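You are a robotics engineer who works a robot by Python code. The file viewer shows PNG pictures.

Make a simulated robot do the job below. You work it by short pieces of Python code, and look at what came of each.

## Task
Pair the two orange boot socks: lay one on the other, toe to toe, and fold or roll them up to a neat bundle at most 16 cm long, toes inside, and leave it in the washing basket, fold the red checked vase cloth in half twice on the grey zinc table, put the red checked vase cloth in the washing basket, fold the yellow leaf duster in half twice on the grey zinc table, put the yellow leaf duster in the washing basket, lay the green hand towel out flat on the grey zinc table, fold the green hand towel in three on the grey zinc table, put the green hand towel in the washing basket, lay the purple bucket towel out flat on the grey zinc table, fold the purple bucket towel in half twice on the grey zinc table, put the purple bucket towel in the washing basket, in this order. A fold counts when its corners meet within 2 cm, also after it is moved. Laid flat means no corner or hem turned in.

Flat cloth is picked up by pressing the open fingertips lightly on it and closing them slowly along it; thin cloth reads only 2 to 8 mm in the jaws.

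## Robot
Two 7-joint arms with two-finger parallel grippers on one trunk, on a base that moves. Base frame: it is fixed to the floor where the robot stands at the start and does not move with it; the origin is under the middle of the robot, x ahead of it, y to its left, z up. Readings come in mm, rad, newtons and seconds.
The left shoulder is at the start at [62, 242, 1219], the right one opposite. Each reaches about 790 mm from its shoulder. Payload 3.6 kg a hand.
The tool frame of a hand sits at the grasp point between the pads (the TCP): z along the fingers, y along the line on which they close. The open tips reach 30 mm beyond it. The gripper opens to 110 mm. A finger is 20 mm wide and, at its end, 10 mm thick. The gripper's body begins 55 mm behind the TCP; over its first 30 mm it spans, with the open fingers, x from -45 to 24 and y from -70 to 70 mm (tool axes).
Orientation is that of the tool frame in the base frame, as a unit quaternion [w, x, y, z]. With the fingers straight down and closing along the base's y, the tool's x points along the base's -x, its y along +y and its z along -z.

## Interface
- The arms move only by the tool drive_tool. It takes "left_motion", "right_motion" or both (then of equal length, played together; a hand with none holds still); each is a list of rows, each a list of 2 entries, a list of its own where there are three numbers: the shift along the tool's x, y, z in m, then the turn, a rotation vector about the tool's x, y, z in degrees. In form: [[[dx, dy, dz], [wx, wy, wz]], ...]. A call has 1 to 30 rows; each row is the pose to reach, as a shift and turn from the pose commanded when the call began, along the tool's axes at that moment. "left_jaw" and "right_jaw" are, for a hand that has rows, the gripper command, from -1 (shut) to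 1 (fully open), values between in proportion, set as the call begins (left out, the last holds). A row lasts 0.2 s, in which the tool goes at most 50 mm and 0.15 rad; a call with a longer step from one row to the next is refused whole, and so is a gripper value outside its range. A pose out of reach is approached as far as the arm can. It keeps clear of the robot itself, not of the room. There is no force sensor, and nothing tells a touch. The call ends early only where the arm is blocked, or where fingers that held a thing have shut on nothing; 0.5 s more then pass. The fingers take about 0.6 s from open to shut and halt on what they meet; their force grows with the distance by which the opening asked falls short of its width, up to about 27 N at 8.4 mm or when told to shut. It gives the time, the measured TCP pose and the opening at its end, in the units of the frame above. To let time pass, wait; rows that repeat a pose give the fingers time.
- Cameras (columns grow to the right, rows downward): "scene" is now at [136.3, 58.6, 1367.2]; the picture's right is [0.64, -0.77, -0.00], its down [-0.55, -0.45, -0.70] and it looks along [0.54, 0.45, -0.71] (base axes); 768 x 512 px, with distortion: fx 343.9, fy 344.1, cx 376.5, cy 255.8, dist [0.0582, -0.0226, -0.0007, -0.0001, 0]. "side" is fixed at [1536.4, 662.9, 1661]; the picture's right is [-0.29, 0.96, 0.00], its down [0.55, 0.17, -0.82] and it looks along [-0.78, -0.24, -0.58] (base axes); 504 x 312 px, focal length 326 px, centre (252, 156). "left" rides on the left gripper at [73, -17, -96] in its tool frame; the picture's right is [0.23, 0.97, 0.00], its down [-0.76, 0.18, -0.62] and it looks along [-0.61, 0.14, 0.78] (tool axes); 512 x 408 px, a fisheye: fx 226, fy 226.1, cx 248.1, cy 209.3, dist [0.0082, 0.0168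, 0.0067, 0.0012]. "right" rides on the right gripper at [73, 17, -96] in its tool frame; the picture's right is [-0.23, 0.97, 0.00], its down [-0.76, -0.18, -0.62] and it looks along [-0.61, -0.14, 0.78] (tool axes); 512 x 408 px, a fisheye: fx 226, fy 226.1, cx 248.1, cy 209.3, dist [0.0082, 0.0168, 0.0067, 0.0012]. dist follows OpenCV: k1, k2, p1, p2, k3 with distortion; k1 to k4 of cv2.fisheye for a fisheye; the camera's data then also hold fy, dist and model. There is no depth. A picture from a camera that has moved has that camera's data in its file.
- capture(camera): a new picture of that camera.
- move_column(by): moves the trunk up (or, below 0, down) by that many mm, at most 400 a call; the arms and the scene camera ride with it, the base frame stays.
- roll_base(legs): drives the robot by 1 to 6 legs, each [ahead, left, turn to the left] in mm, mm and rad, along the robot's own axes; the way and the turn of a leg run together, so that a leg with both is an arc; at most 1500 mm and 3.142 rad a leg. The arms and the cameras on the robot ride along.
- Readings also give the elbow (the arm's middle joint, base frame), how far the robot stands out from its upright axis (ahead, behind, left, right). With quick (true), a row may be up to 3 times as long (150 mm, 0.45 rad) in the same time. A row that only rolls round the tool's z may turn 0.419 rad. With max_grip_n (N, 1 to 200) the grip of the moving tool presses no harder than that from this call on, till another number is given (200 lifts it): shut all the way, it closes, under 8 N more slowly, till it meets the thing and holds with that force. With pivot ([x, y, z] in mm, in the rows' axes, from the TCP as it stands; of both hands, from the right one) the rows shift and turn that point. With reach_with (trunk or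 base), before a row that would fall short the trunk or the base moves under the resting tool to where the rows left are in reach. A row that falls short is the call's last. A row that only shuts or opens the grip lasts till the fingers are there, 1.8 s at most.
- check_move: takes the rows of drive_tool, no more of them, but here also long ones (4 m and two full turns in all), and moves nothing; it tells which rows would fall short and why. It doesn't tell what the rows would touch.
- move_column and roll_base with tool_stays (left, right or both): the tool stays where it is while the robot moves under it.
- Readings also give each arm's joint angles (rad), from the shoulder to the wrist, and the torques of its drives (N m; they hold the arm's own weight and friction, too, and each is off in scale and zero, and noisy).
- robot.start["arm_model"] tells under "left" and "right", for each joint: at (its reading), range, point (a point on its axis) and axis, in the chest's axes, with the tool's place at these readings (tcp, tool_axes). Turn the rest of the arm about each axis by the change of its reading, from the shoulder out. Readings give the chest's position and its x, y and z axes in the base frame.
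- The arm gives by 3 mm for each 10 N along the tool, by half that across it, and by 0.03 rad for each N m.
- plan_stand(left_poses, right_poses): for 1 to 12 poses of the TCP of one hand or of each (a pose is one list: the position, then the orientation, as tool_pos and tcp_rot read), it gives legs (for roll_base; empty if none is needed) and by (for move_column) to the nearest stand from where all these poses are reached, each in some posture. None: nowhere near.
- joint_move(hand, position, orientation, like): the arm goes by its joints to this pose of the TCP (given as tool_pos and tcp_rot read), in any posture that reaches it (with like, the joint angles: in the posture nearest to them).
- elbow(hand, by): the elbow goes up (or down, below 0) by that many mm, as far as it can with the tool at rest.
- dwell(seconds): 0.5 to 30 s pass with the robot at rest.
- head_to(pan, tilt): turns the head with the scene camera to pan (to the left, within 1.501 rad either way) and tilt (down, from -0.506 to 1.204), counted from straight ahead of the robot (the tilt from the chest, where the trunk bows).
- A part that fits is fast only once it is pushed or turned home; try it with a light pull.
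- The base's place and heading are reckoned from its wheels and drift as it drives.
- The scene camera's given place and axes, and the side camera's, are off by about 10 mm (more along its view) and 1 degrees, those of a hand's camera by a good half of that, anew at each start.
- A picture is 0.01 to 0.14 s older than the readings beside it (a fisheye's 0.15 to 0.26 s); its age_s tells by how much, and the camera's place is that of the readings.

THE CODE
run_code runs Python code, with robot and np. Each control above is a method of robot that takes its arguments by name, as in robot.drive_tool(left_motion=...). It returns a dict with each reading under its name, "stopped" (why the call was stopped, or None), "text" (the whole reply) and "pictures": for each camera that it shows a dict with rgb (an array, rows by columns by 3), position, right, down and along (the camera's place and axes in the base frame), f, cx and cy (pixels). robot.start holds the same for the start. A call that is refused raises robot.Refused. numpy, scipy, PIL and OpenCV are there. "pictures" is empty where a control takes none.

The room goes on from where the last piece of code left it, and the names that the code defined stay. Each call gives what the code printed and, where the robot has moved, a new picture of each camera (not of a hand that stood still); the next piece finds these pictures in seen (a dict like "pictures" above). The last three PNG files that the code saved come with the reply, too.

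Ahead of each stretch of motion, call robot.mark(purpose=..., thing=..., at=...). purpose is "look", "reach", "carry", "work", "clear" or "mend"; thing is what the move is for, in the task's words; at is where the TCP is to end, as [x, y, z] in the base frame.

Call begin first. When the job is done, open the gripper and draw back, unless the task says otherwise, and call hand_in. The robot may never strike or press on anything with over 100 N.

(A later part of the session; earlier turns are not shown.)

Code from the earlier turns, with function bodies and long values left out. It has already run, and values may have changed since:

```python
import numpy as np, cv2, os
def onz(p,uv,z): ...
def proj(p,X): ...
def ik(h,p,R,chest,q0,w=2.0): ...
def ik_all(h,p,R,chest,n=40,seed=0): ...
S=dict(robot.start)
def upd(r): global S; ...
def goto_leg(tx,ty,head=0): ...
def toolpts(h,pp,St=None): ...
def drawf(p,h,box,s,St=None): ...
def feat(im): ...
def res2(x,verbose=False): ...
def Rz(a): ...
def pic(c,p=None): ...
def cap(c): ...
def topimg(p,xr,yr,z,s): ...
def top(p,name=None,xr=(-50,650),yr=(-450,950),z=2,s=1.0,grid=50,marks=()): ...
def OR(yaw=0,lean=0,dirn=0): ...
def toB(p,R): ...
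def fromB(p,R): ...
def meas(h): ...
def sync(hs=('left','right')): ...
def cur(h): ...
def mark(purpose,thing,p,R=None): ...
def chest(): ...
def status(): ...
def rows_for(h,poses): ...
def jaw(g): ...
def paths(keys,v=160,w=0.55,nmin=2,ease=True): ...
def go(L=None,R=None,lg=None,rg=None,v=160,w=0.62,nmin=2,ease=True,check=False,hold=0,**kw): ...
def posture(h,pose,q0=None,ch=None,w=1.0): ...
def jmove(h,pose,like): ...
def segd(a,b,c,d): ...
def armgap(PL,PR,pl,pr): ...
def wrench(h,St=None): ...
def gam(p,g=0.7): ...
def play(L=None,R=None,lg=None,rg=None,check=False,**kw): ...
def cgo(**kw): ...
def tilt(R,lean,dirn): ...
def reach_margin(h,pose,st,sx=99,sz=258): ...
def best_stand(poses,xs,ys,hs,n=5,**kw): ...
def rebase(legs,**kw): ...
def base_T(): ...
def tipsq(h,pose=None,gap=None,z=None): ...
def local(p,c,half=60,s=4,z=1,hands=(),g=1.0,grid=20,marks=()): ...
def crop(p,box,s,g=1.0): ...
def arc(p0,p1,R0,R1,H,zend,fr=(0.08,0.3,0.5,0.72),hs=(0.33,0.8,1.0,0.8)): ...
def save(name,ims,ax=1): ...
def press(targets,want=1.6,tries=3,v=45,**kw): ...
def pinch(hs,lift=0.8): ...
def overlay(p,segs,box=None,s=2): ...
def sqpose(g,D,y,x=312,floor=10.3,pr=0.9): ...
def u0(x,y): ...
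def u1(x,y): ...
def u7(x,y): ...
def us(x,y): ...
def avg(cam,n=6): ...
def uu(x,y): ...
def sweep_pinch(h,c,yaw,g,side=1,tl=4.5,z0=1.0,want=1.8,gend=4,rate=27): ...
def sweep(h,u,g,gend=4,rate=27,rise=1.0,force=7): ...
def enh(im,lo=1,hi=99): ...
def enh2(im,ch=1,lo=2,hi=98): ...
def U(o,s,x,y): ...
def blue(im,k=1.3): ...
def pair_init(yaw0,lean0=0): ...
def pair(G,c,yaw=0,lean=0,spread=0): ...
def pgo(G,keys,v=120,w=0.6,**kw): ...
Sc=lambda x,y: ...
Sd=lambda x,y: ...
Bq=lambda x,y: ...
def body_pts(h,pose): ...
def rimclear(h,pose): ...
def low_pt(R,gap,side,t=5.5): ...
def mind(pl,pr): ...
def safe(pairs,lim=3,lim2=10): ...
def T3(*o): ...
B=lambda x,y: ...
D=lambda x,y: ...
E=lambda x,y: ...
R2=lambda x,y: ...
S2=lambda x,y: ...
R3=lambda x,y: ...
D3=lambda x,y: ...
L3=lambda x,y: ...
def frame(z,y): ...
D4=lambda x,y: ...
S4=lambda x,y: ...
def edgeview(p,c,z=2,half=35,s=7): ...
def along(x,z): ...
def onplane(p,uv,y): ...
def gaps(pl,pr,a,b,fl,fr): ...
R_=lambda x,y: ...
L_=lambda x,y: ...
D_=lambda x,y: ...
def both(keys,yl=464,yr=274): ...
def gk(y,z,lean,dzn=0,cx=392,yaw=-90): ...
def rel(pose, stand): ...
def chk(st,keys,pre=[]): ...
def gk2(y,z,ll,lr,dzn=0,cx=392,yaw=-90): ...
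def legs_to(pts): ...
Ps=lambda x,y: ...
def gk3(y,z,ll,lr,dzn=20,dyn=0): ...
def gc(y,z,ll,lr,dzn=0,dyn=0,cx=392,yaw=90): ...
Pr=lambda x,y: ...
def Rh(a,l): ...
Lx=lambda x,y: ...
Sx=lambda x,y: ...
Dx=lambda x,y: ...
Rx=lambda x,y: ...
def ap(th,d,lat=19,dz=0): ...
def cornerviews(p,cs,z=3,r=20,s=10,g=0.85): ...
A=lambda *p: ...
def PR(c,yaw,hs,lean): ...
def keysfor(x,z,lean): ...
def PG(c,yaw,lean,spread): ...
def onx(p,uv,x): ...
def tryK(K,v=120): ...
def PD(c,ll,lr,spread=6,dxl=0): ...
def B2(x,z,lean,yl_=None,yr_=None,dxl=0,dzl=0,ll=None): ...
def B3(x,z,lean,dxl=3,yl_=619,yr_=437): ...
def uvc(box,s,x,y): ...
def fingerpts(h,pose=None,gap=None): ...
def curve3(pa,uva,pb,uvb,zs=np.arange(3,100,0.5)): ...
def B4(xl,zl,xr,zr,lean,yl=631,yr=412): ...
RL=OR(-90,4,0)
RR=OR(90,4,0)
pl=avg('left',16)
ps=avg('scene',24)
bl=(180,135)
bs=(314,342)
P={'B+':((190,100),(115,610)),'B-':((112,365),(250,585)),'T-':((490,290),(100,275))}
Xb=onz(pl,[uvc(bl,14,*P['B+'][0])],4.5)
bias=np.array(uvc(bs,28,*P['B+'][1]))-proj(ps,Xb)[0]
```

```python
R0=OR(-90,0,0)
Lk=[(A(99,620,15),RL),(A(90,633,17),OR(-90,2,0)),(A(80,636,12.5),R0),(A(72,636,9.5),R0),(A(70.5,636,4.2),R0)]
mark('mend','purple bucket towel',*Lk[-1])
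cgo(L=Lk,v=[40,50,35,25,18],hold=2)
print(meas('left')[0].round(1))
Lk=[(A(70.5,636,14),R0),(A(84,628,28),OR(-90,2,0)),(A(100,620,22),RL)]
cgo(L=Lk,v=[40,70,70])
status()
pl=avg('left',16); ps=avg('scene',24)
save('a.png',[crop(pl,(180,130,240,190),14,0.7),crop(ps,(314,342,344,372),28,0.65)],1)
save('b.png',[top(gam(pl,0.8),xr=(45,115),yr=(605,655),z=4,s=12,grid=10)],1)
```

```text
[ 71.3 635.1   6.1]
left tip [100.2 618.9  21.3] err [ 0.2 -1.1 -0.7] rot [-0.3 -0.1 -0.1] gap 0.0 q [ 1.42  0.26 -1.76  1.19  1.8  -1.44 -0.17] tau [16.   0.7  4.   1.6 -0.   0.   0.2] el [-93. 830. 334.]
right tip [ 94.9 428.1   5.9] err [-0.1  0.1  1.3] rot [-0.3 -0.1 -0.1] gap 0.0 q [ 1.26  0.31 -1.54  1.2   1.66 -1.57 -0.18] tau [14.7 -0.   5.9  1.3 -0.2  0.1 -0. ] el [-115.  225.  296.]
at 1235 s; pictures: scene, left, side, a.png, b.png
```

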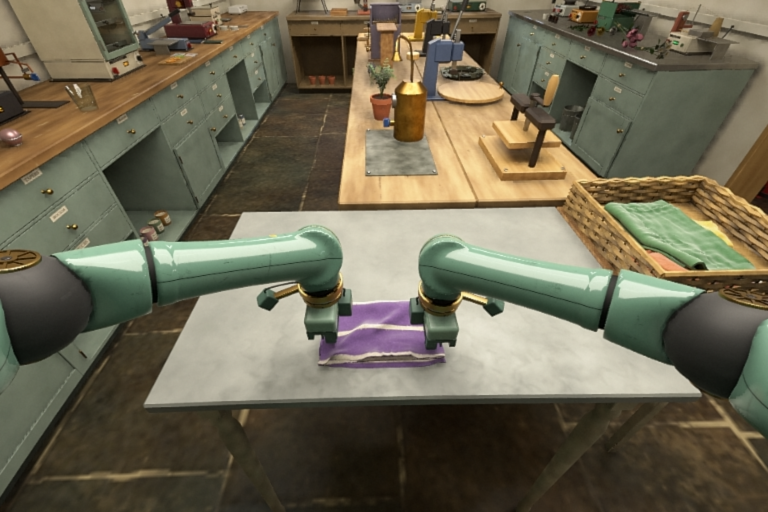

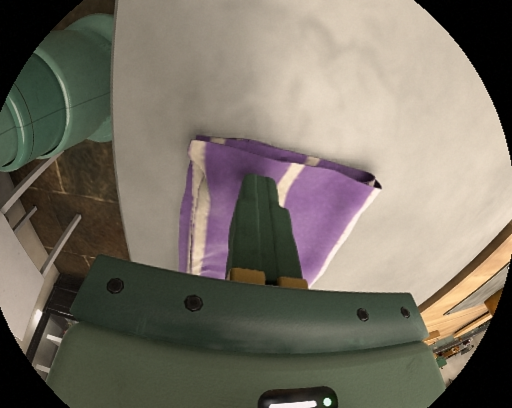

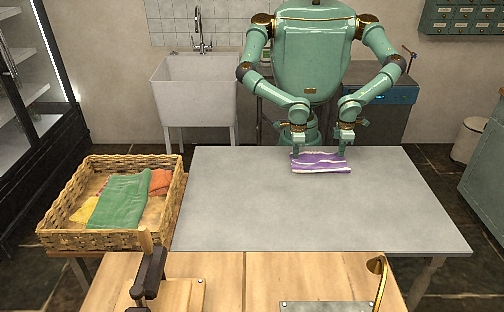

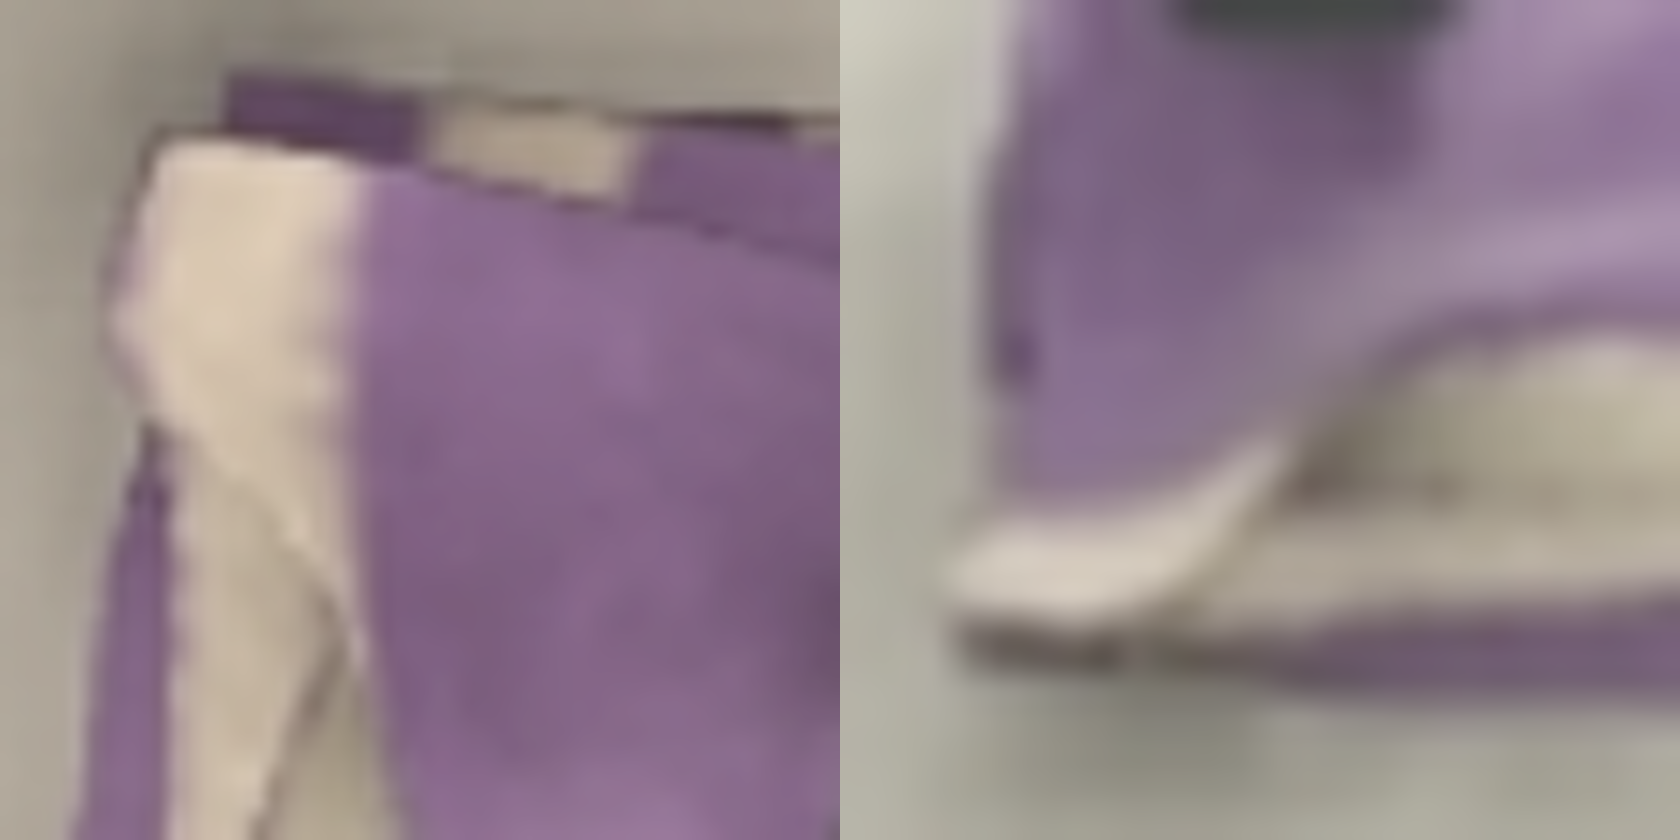

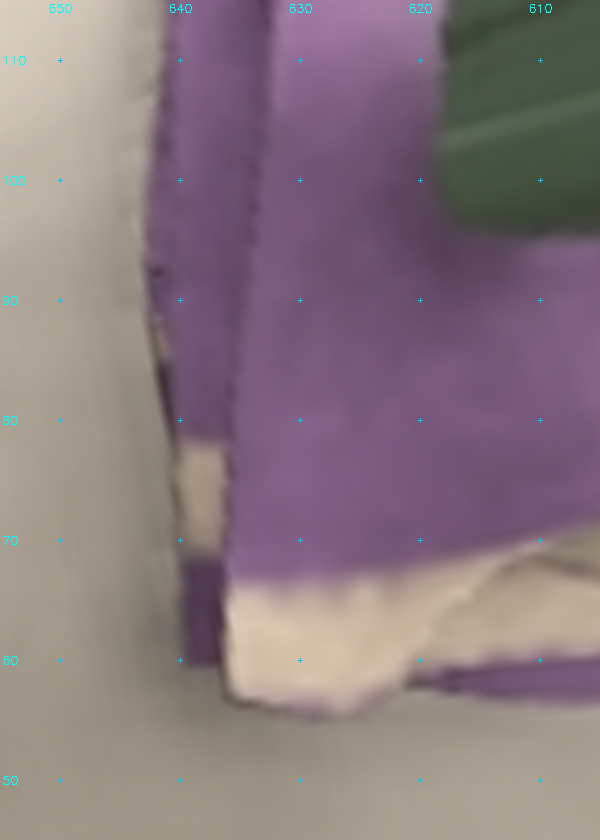

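```python
mark('clear','purple bucket towel',A(95,428,22),RR)
go(R=[(A(95,428,22),RR)],v=40,hold=5)
pl=avg('left',8); ps=avg('scene',8); pr=avg('right',8)
save('a.png',[top(ps,xr=(-20,230),yr=(380,660),z=4,s=3.5,grid=10)],1)
save('b.png',[top(gam(pl,0.8),xr=(-15,115),yr=(595,655),z=4,s=8,grid=10),top(gam(pr,0.8),xr=(-15,115),yr=(390,450),z=4,s=8,grid=10)],1)
```

```text
at 1237 s; pictures: scene, right, side, a.png, b.png
```

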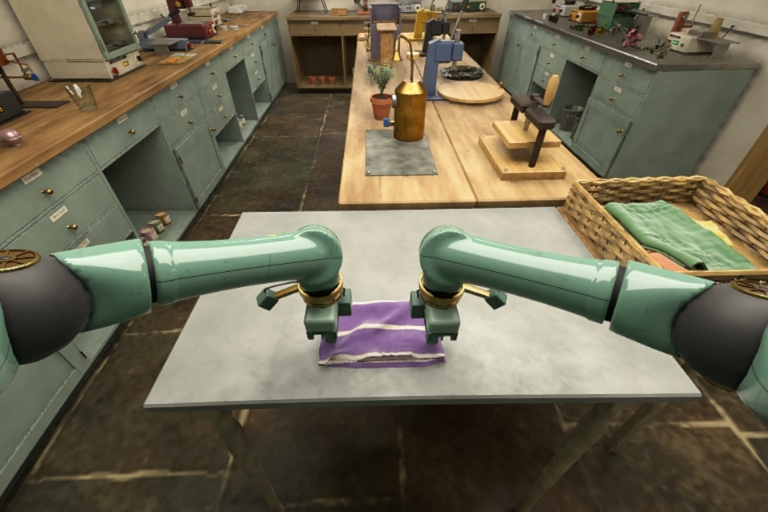

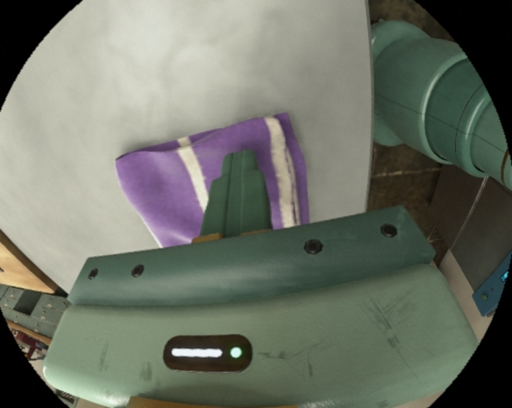

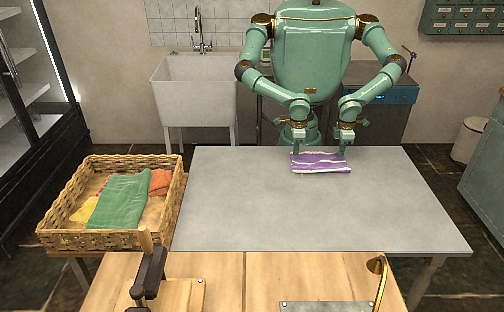

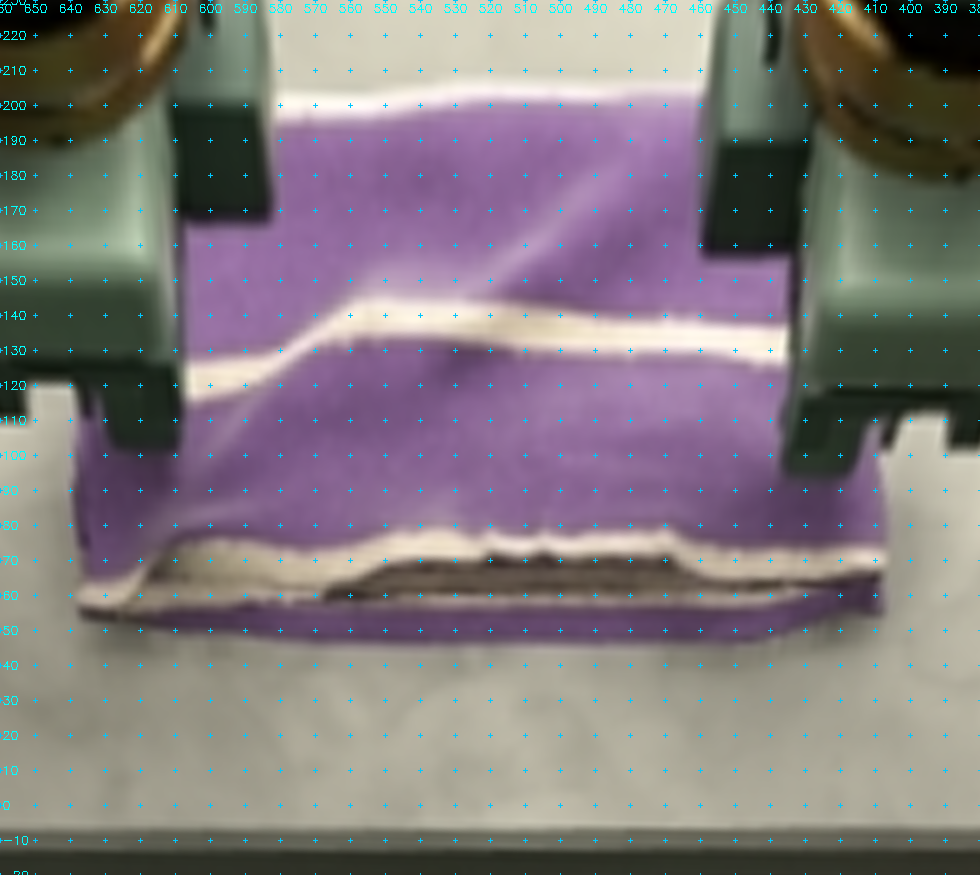

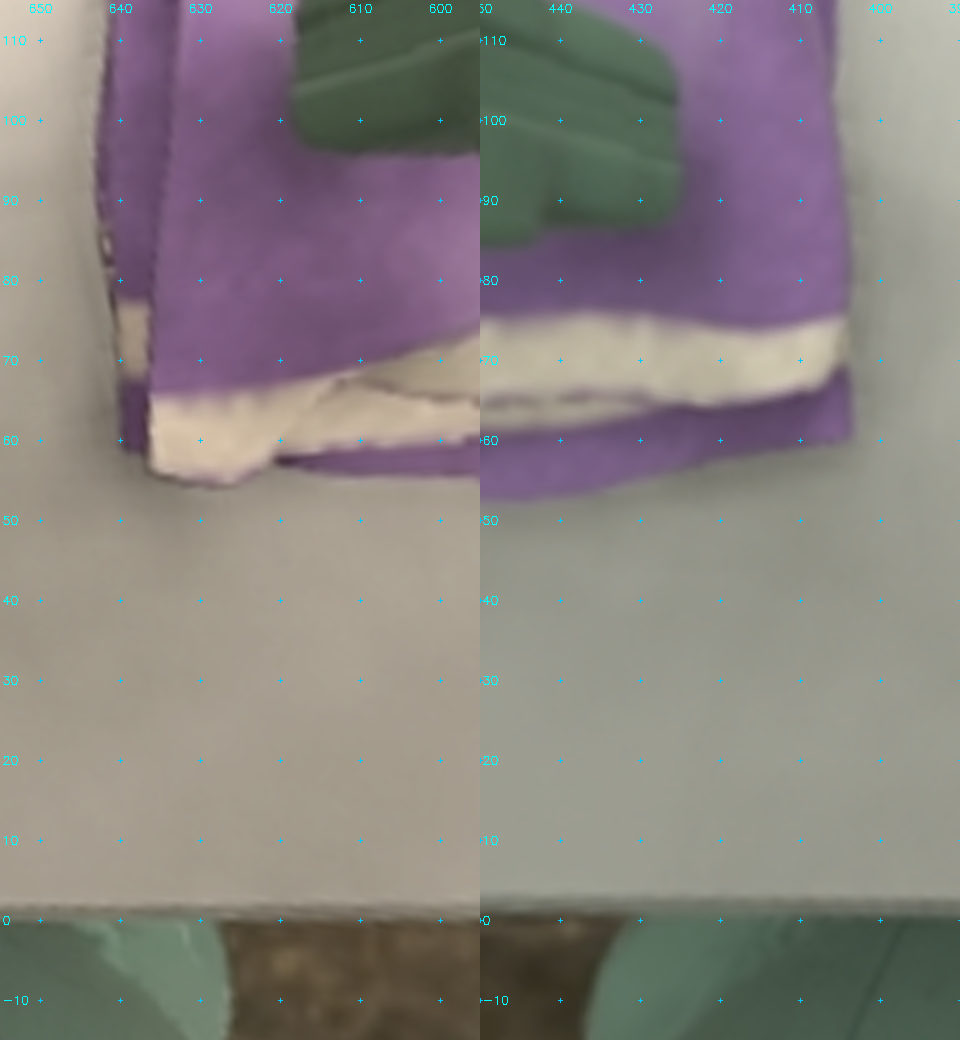

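```python
mark('reach','purple bucket towel',A(15,620,5),RL)
press({'left':([101,620],4.8,RL),'right':([97,427],4.8,RR)},want=1.2,v=35)
zl,zr=cur('left')[0][2],cur('right')[0][2]
cgo(L=[(A(15,620,zl),RL)],R=[(A(14.5,427,zr),RR)],v=55)
status()
pl=avg('left',8); ps=avg('scene',8); pr=avg('right',8)
save('a.png',[top(ps,xr=(-60,170),yr=(380,660),z=4,s=3.5,grid=10)],1)
save('b.png',[top(gam(pl,0.8),xr=(-50,60),yr=(595,655),z=0,s=8,grid=10),top(gam(pr,0.8),xr=(-50,60),yr=(390,450),z=0,s=8,grid=10)],1)
```

```text
z {'left': 4.8, 'right': 4.8} give {'left': 2.0, 'right': 0.8}
left tip [ 15.9 619.3   6.2] err [ 0.9 -0.7  1.4] rot [ 0.3 -0.2  0.5] gap 0.0 q [ 1.41  0.39 -1.84  1.59  1.66 -1.43  0.16] tau [12.1  0.   3.6  2.3  0.2  0.1  0.1] el [-102.  869.  331.]
right tip [ 14.3 426.7   5.1] err [-0.2 -0.3  0.3] rot [ 0.1 -0.  -0.1] gap 0.0 q [ 1.26  0.47 -1.62  1.62  1.6  -1.59  0.11] tau [13.8 -0.7  6.9  1.2 -0.1 -0.  -0.1] el [-131.  177.  296.]
at 1240 s; pictures: scene, right, left, side, a.png, b.png
```

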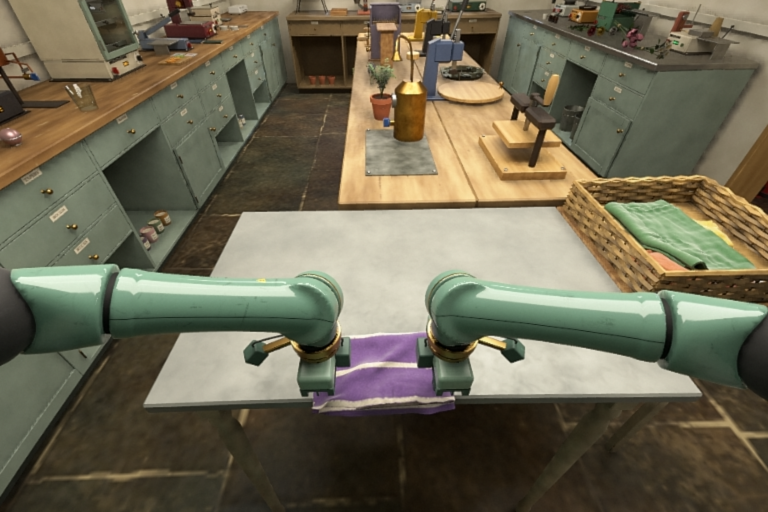

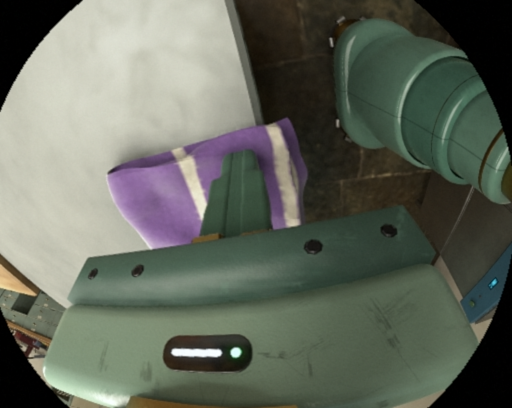

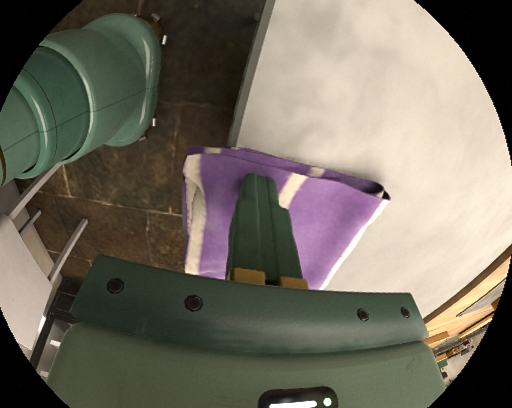

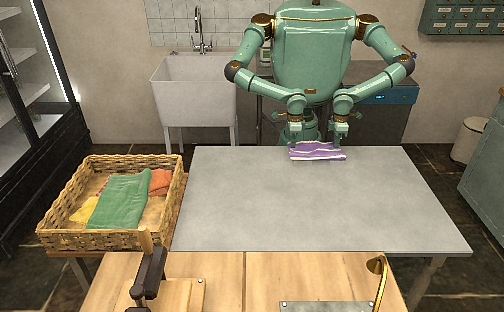

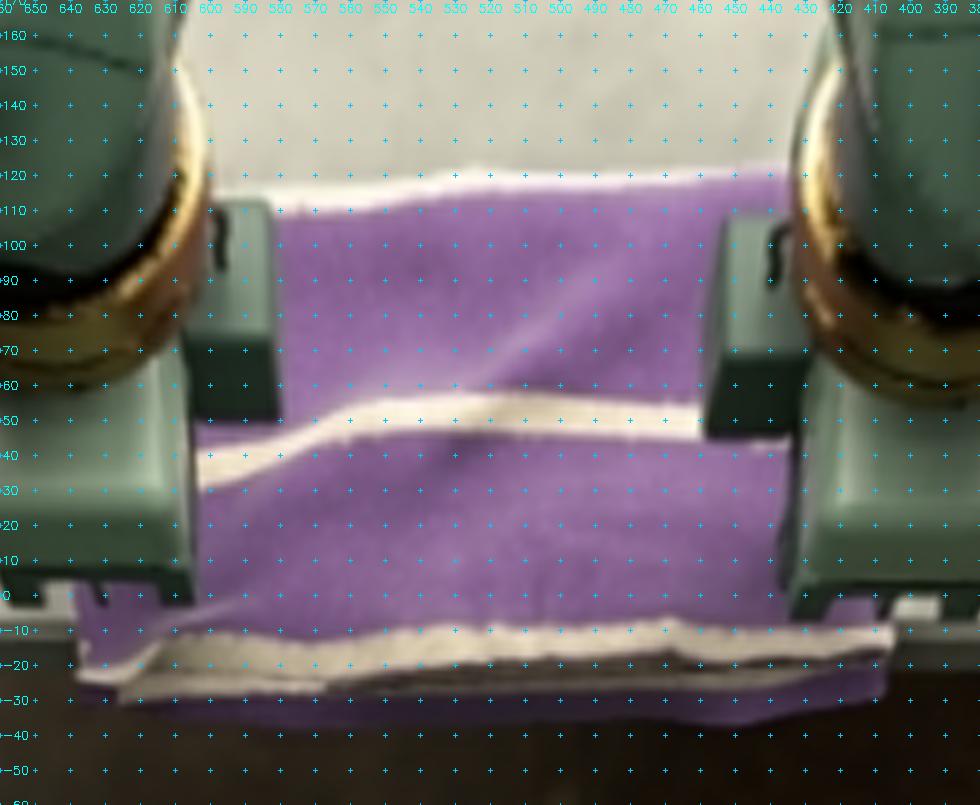

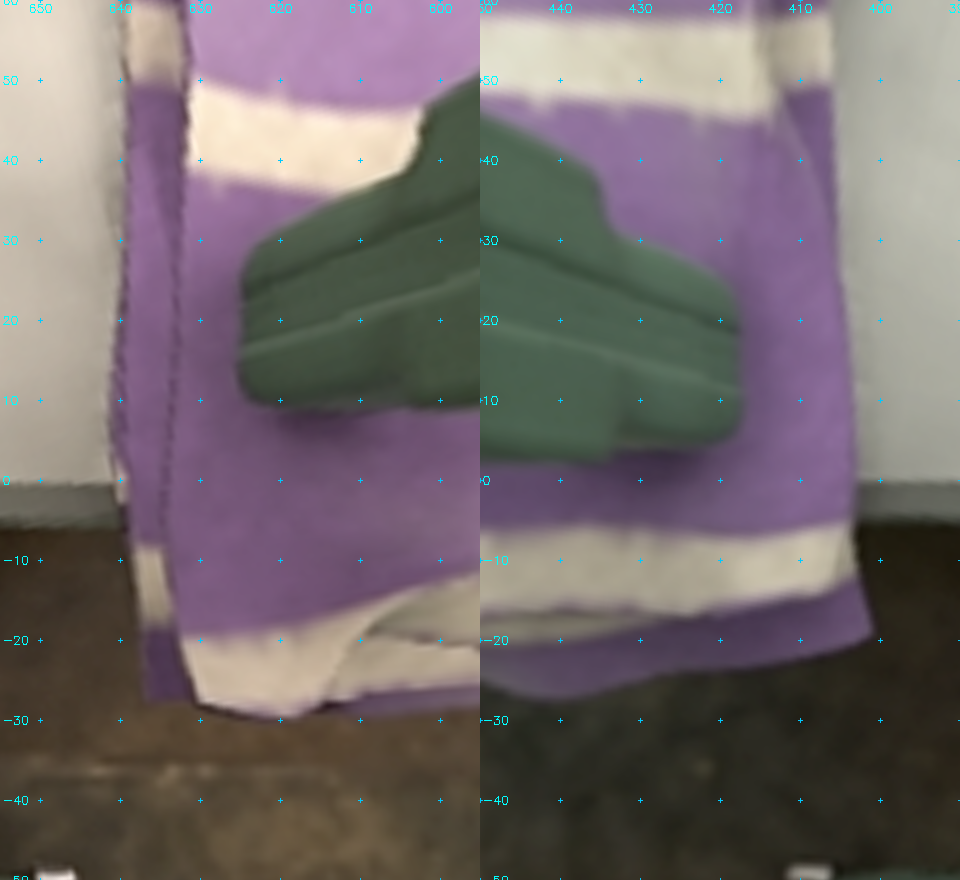

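```python
def B5(x,z,lean,yl=628,yr=418): return (A(x,yl,z),OR(-90,lean,0)),(A(x,yr,z),OR(90,lean,0))
K0=[B5(15,24,5,621,426)]
K=[B5(2,46,14,623,424),B5(-36,52,28,626,420),B5(-60,30,38),B5(-48,5,47)]
K2=[B5(-10,1,54),B5(11,2,55),B5(8,21,55)]
print(tryK(K0+K+K2))
mark('reach','purple bucket towel',*B5(-1.5,8,55)[0])
cgo(L=[k[0] for k in K0],R=[k[1] for k in K0],v=60)
cgo(L=[k[0] for k in K],R=[k[1] for k in K],v=120,lg=80,rg=80)
status()
pl=avg('left',8); ps=avg('scene',8); pr=avg('right',8)
save('a.png',[crop(pl,(200,90,360,230),5,0.7),crop(pr,(140,70,300,210),5,0.7)],1)
```

```text
(12, 'every row is in reach')
left tip [-48.2 627.8   4.4] err [-0.2 -0.2 -0.6] rot [ 0.1 -0.   0.2] gap 80.1 q [ 1.27  0.38 -2.18  2.1   0.74 -1.95  1.21] tau [10.4  0.1  3.5  4.9 -0.5 -0.5  0. ] el [-120.  871.  283.]
right tip [-48.2 417.4   5.5] err [-0.2 -0.6  0.5] rot [0.1 0.3 0. ] gap 80.1 q [ 1.04  0.59 -1.92  2.15  0.53 -1.86  0.88] tau [ 9.4  0.7  5.1  3.7 -0.7 -0.3 -0.1] el [-181.  142.  243.]
at 1243 s; pictures: scene, right, left, side, a.png
```

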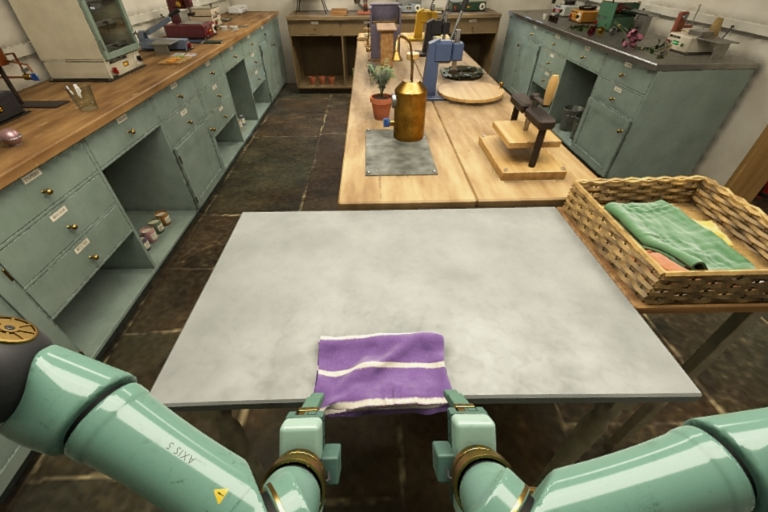

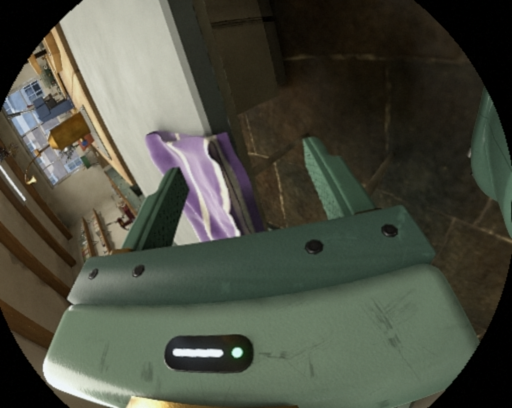

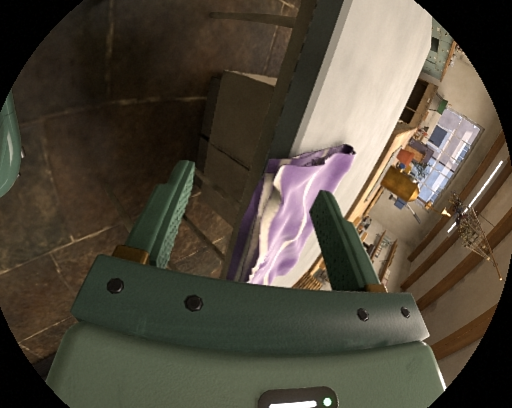

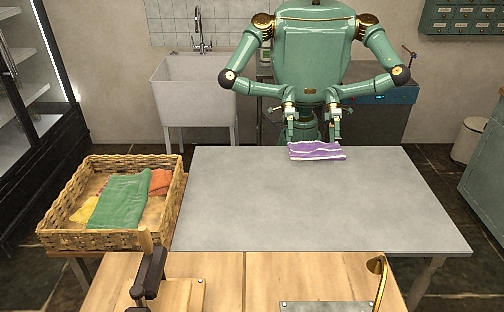

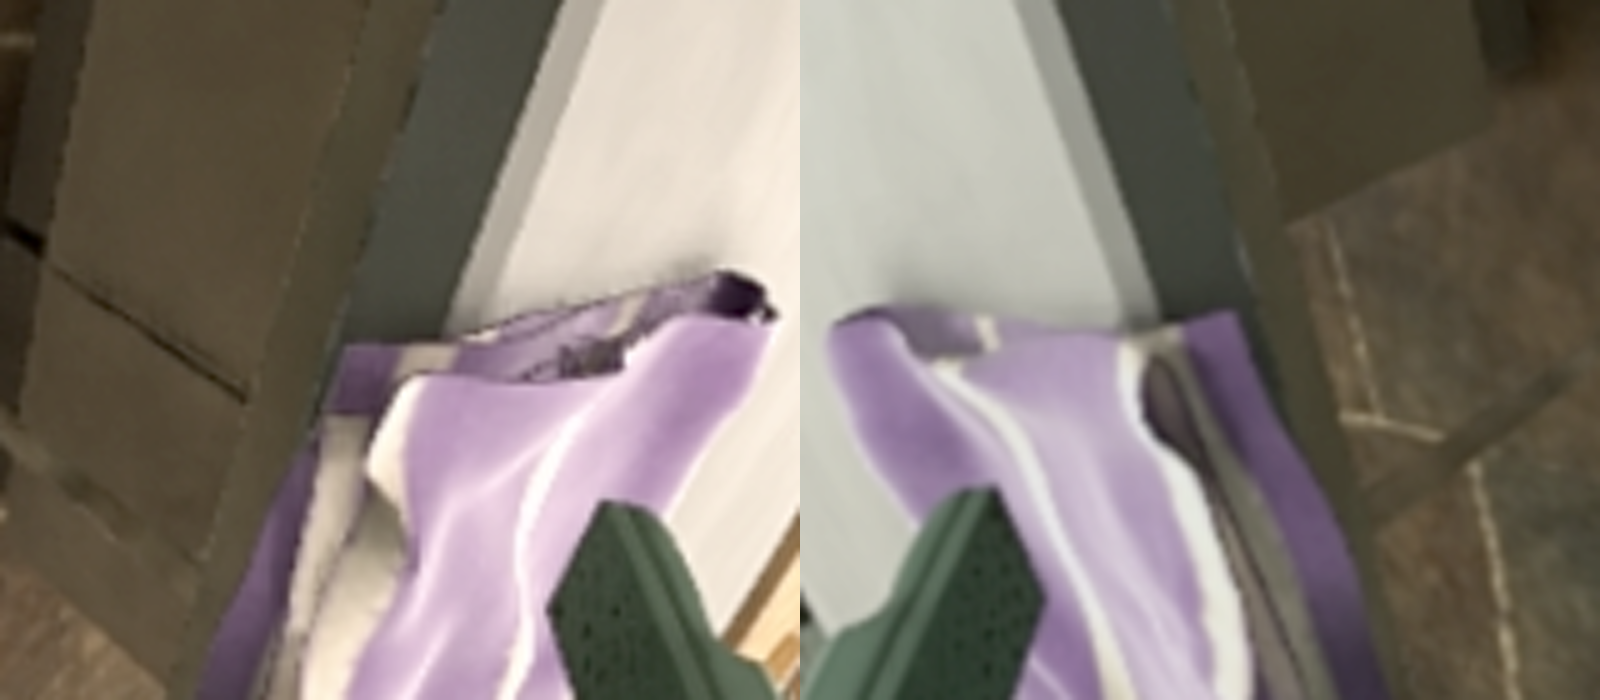

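```python
print('L',onx(pl,[uvc((200,90),5,345,345)],-26).round(1),onx(pl,[uvc((200,90),5,322,415)],-27).round(1),onx(pl,[uvc((200,90),5,412,378)],-26).round(1))
print('R',onx(pr,[uvc((140,70),5,1237-800,312)],-21).round(1),onx(pr,[uvc((140,70),5,1145-800,365)],-15).round(1))
K2=[B5(-12,2,54),B5(9,4,55),B5(7,22,55)]
cgo(L=[k[0] for k in K2],R=[k[1] for k in K2],v=[80,60,40])
K3=[B5(0,13,55)]
cgo(L=[k[0] for k in K3],R=[k[1] for k in K3],v=30,lg=40,rg=40,max_grip_n=7)
status()
pl=avg('left',8); ps=avg('scene',8); pr=avg('right',8)
save('a.png',[crop(pl,(200,110,340,240),6,0.7),crop(pr,(160,85,300,215),6,0.7)],1)
```

```text
L [[-26.  639.2  -5.1]] [[-27.  628.4  -4.5]] [[-26.  640.3   6.4]]
R [[-21.  402.5  -9.8]] [[-15.  405.4   4.1]]
left tip [ -0.2 627.6  12.4] err [-0.2 -0.4 -0.6] rot [0.2 0.1 0.4] gap 65.0 q [ 1.3   0.36 -2.2   1.99  0.62 -1.9   1.2 ] tau [10.4  0.7  3.3  4.7 -0.5 -0.7  0.1] el [-116.  866.  289.]
right tip [  0.7 417.9  13.5] err [ 0.7 -0.1  0.5] rot [-0.1  0.3  0. ] gap 65.0 q [ 1.09  0.56 -1.95  2.03  0.4  -1.78  0.88] tau [ 9.5  0.2  5.9  2.8 -0.8 -0.4 -0.1] el [-170.  151.  252.]
at 1248 s; pictures: scene, right, left, side, a.png
```

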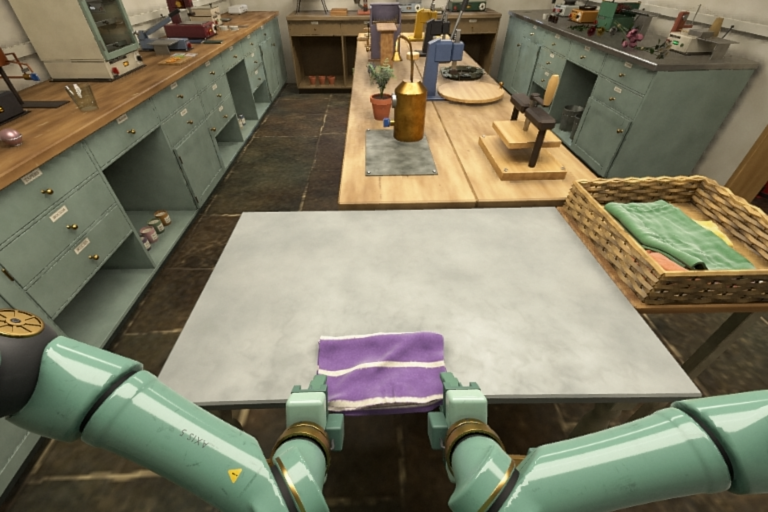

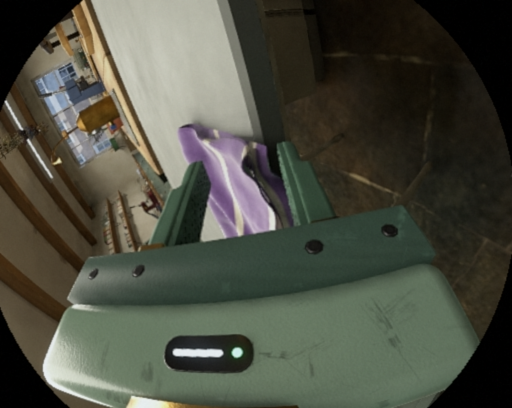

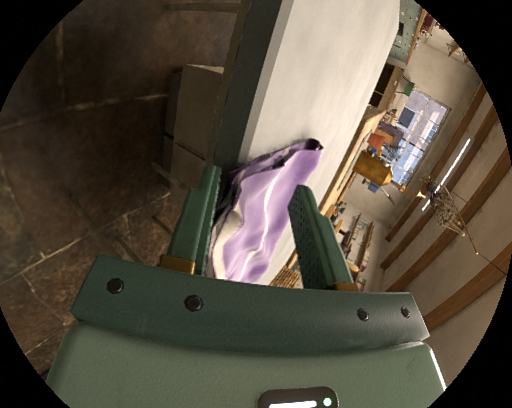

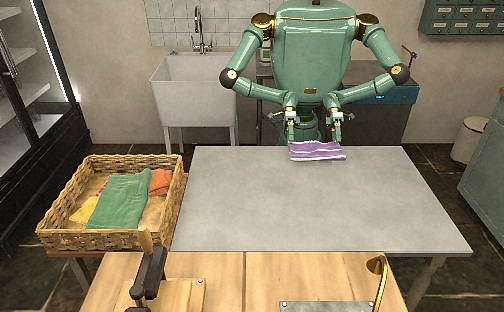

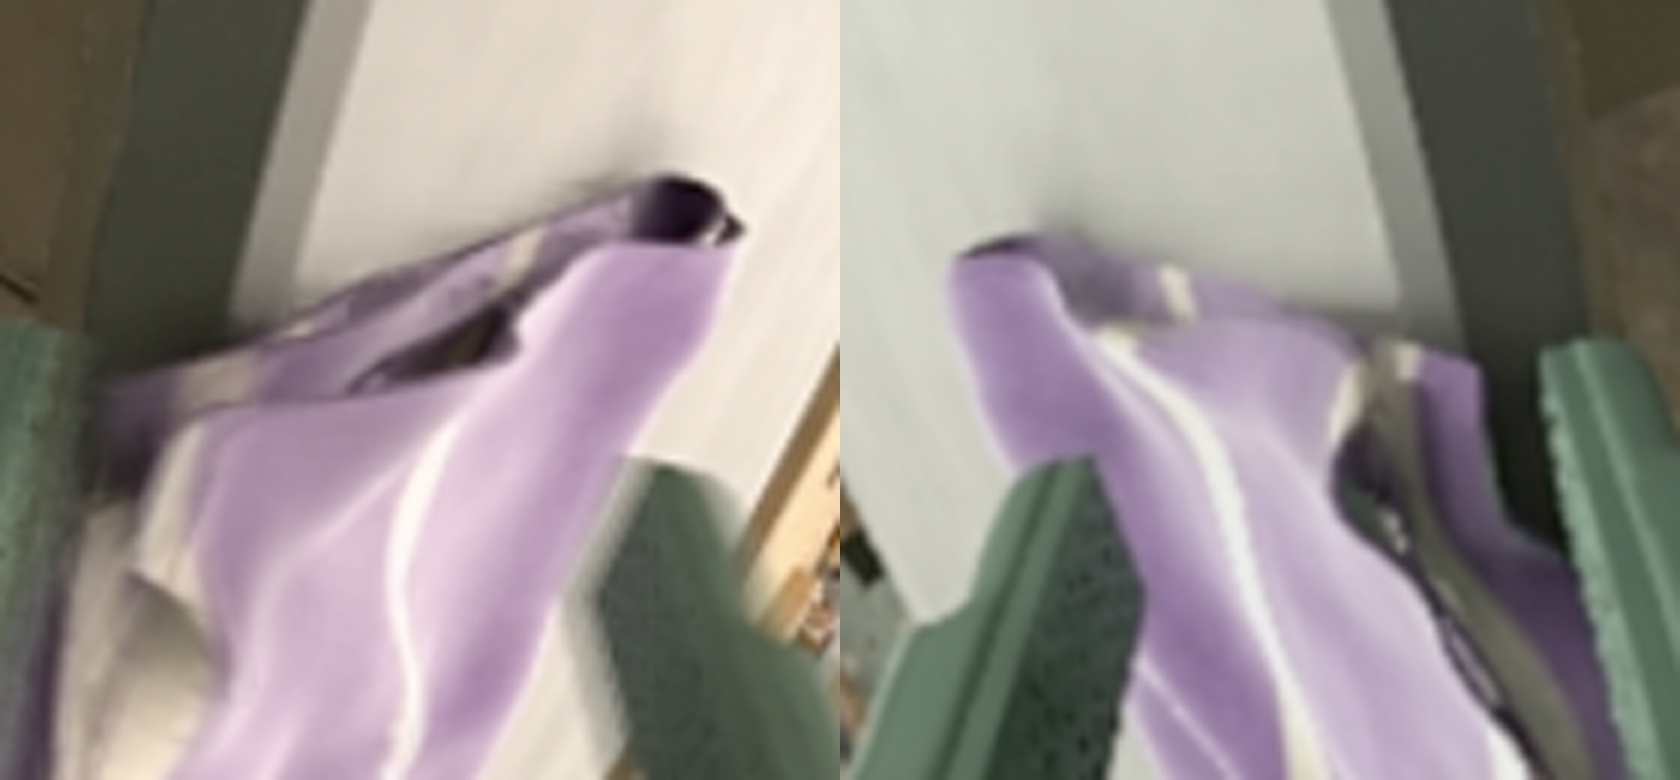

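```python
K3=[B5(-5,13.5,55),B5(-7,12,55)]
o=paths({'left':[k[0] for k in K3],'right':[k[1] for k in K3]},5,0.5)
play(o['left'],o['right'],26,26,max_grip_n=7)
status()
pl=cap('left'); pr=cap('right')
print(S['t'])
save('a.png',[crop(pl,(200,110,340,240),6,0.7),crop(pr,(160,85,300,215),6,0.7)],1)
```

```text
left tip [ -7.  628.1  12. ] err [-0.   0.1  0. ] rot [ 0.2 -0.1  0.3] gap 26.0 q [ 1.28  0.37 -2.19  2.    0.61 -1.93  1.21] tau [10.4  0.2  3.5  4.8 -0.6 -0.7  0.1] el [-119.  868.  284.]
right tip [ -6.7 417.3  12.6] err [ 0.3 -0.7  0.6] rot [-0.1  0.2 -0. ] gap 26.0 q [ 1.06  0.57 -1.94  2.04  0.39 -1.81  0.89] tau [ 9.9 -0.1  5.5  3.  -0.9 -0.4 -0. ] el [-173.  149.  248.]
1250.8
at 1251 s; pictures: scene, right, left, side, a.png
```

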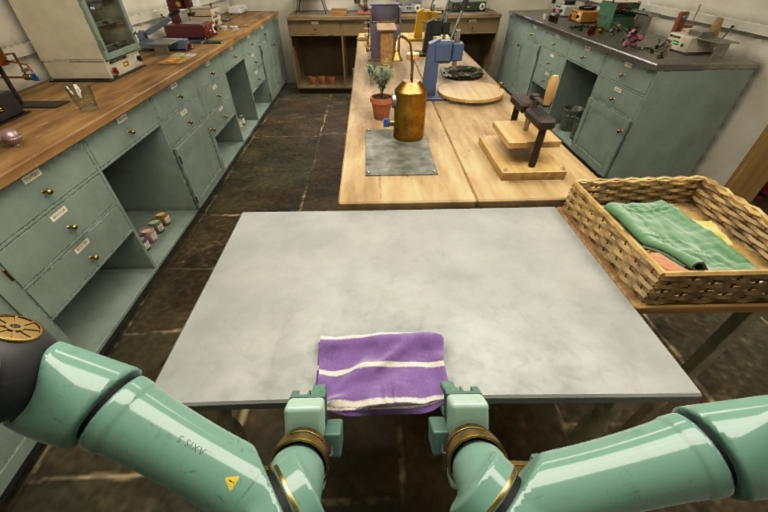

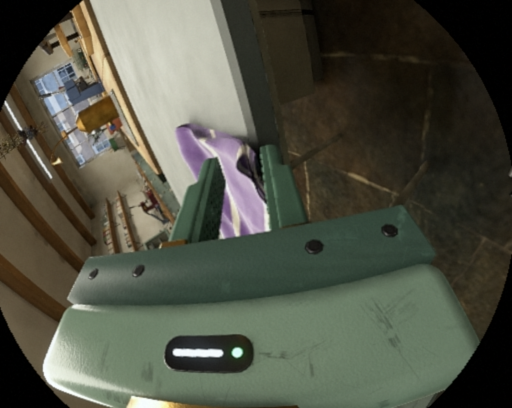

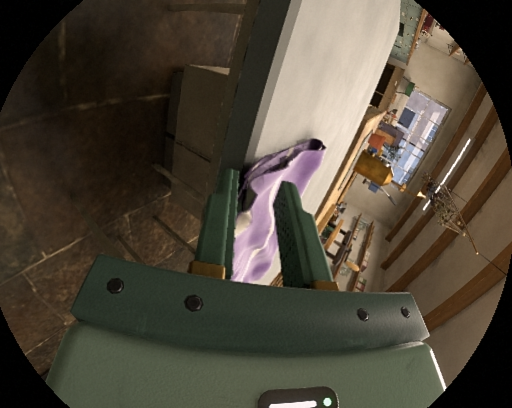

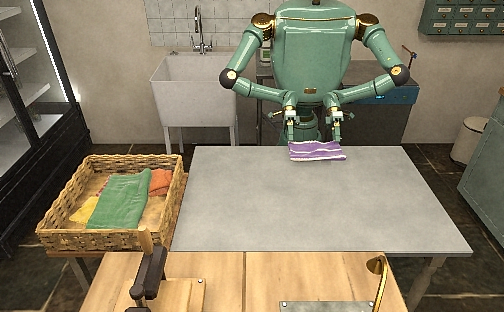

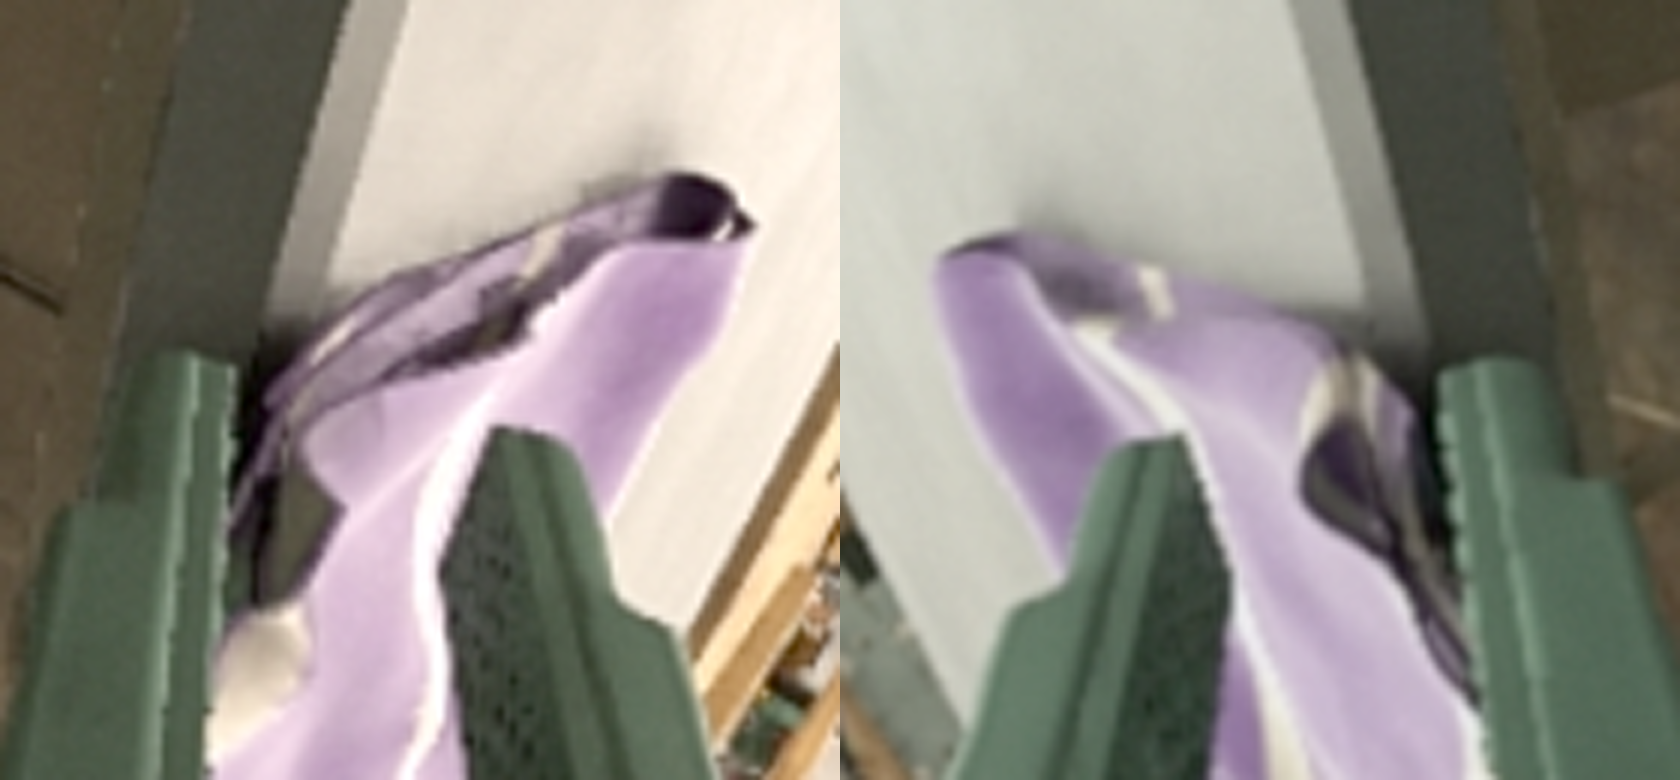

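```python
K3=[B5(-3.5,9.5,55),B5(-1.5,8,55)]
o=paths({'left':[k[0] for k in K3],'right':[k[1] for k in K3]},5,0.5)
play(o['left'],o['right'],0,0,max_grip_n=7)
print(S['left_finger_gap'],S['right_finger_gap'])
if max(S['left_finger_gap'],S['right_finger_gap'])>7: play([cur('left')],[cur('right')],0,0,max_grip_n=7)
status()
pl=avg('left',6); pr=avg('right',6)
save('a.png',[crop(pl,(200,120,330,240),6.5,0.7),crop(pr,(170,100,300,220),6.5,0.7)],1)
```

```text
4.7 4.7
left tip [ -2.  627.5   8.5] err [-0.5 -0.5  0.5] rot [ 0.2 -0.1  0.3] gap 4.7 q [ 1.29  0.36 -2.21  1.98  0.61 -1.9   1.21] tau [ 9.9  0.6  2.8  3.9 -0.3 -0.3  0. ] el [-117.  865.  286.]
right tip [ -1.1 417.5   8.7] err [ 0.4 -0.5  0.7] rot [-0.1  0.3  0. ] gap 4.7 q [ 1.08  0.56 -1.96  2.02  0.39 -1.78  0.89] tau [ 9.1  0.1  5.2  3.  -0.7 -0.3 -0. ] el [-170.  151.  250.]
at 1254 s; pictures: scene, right, left, side, a.png
```

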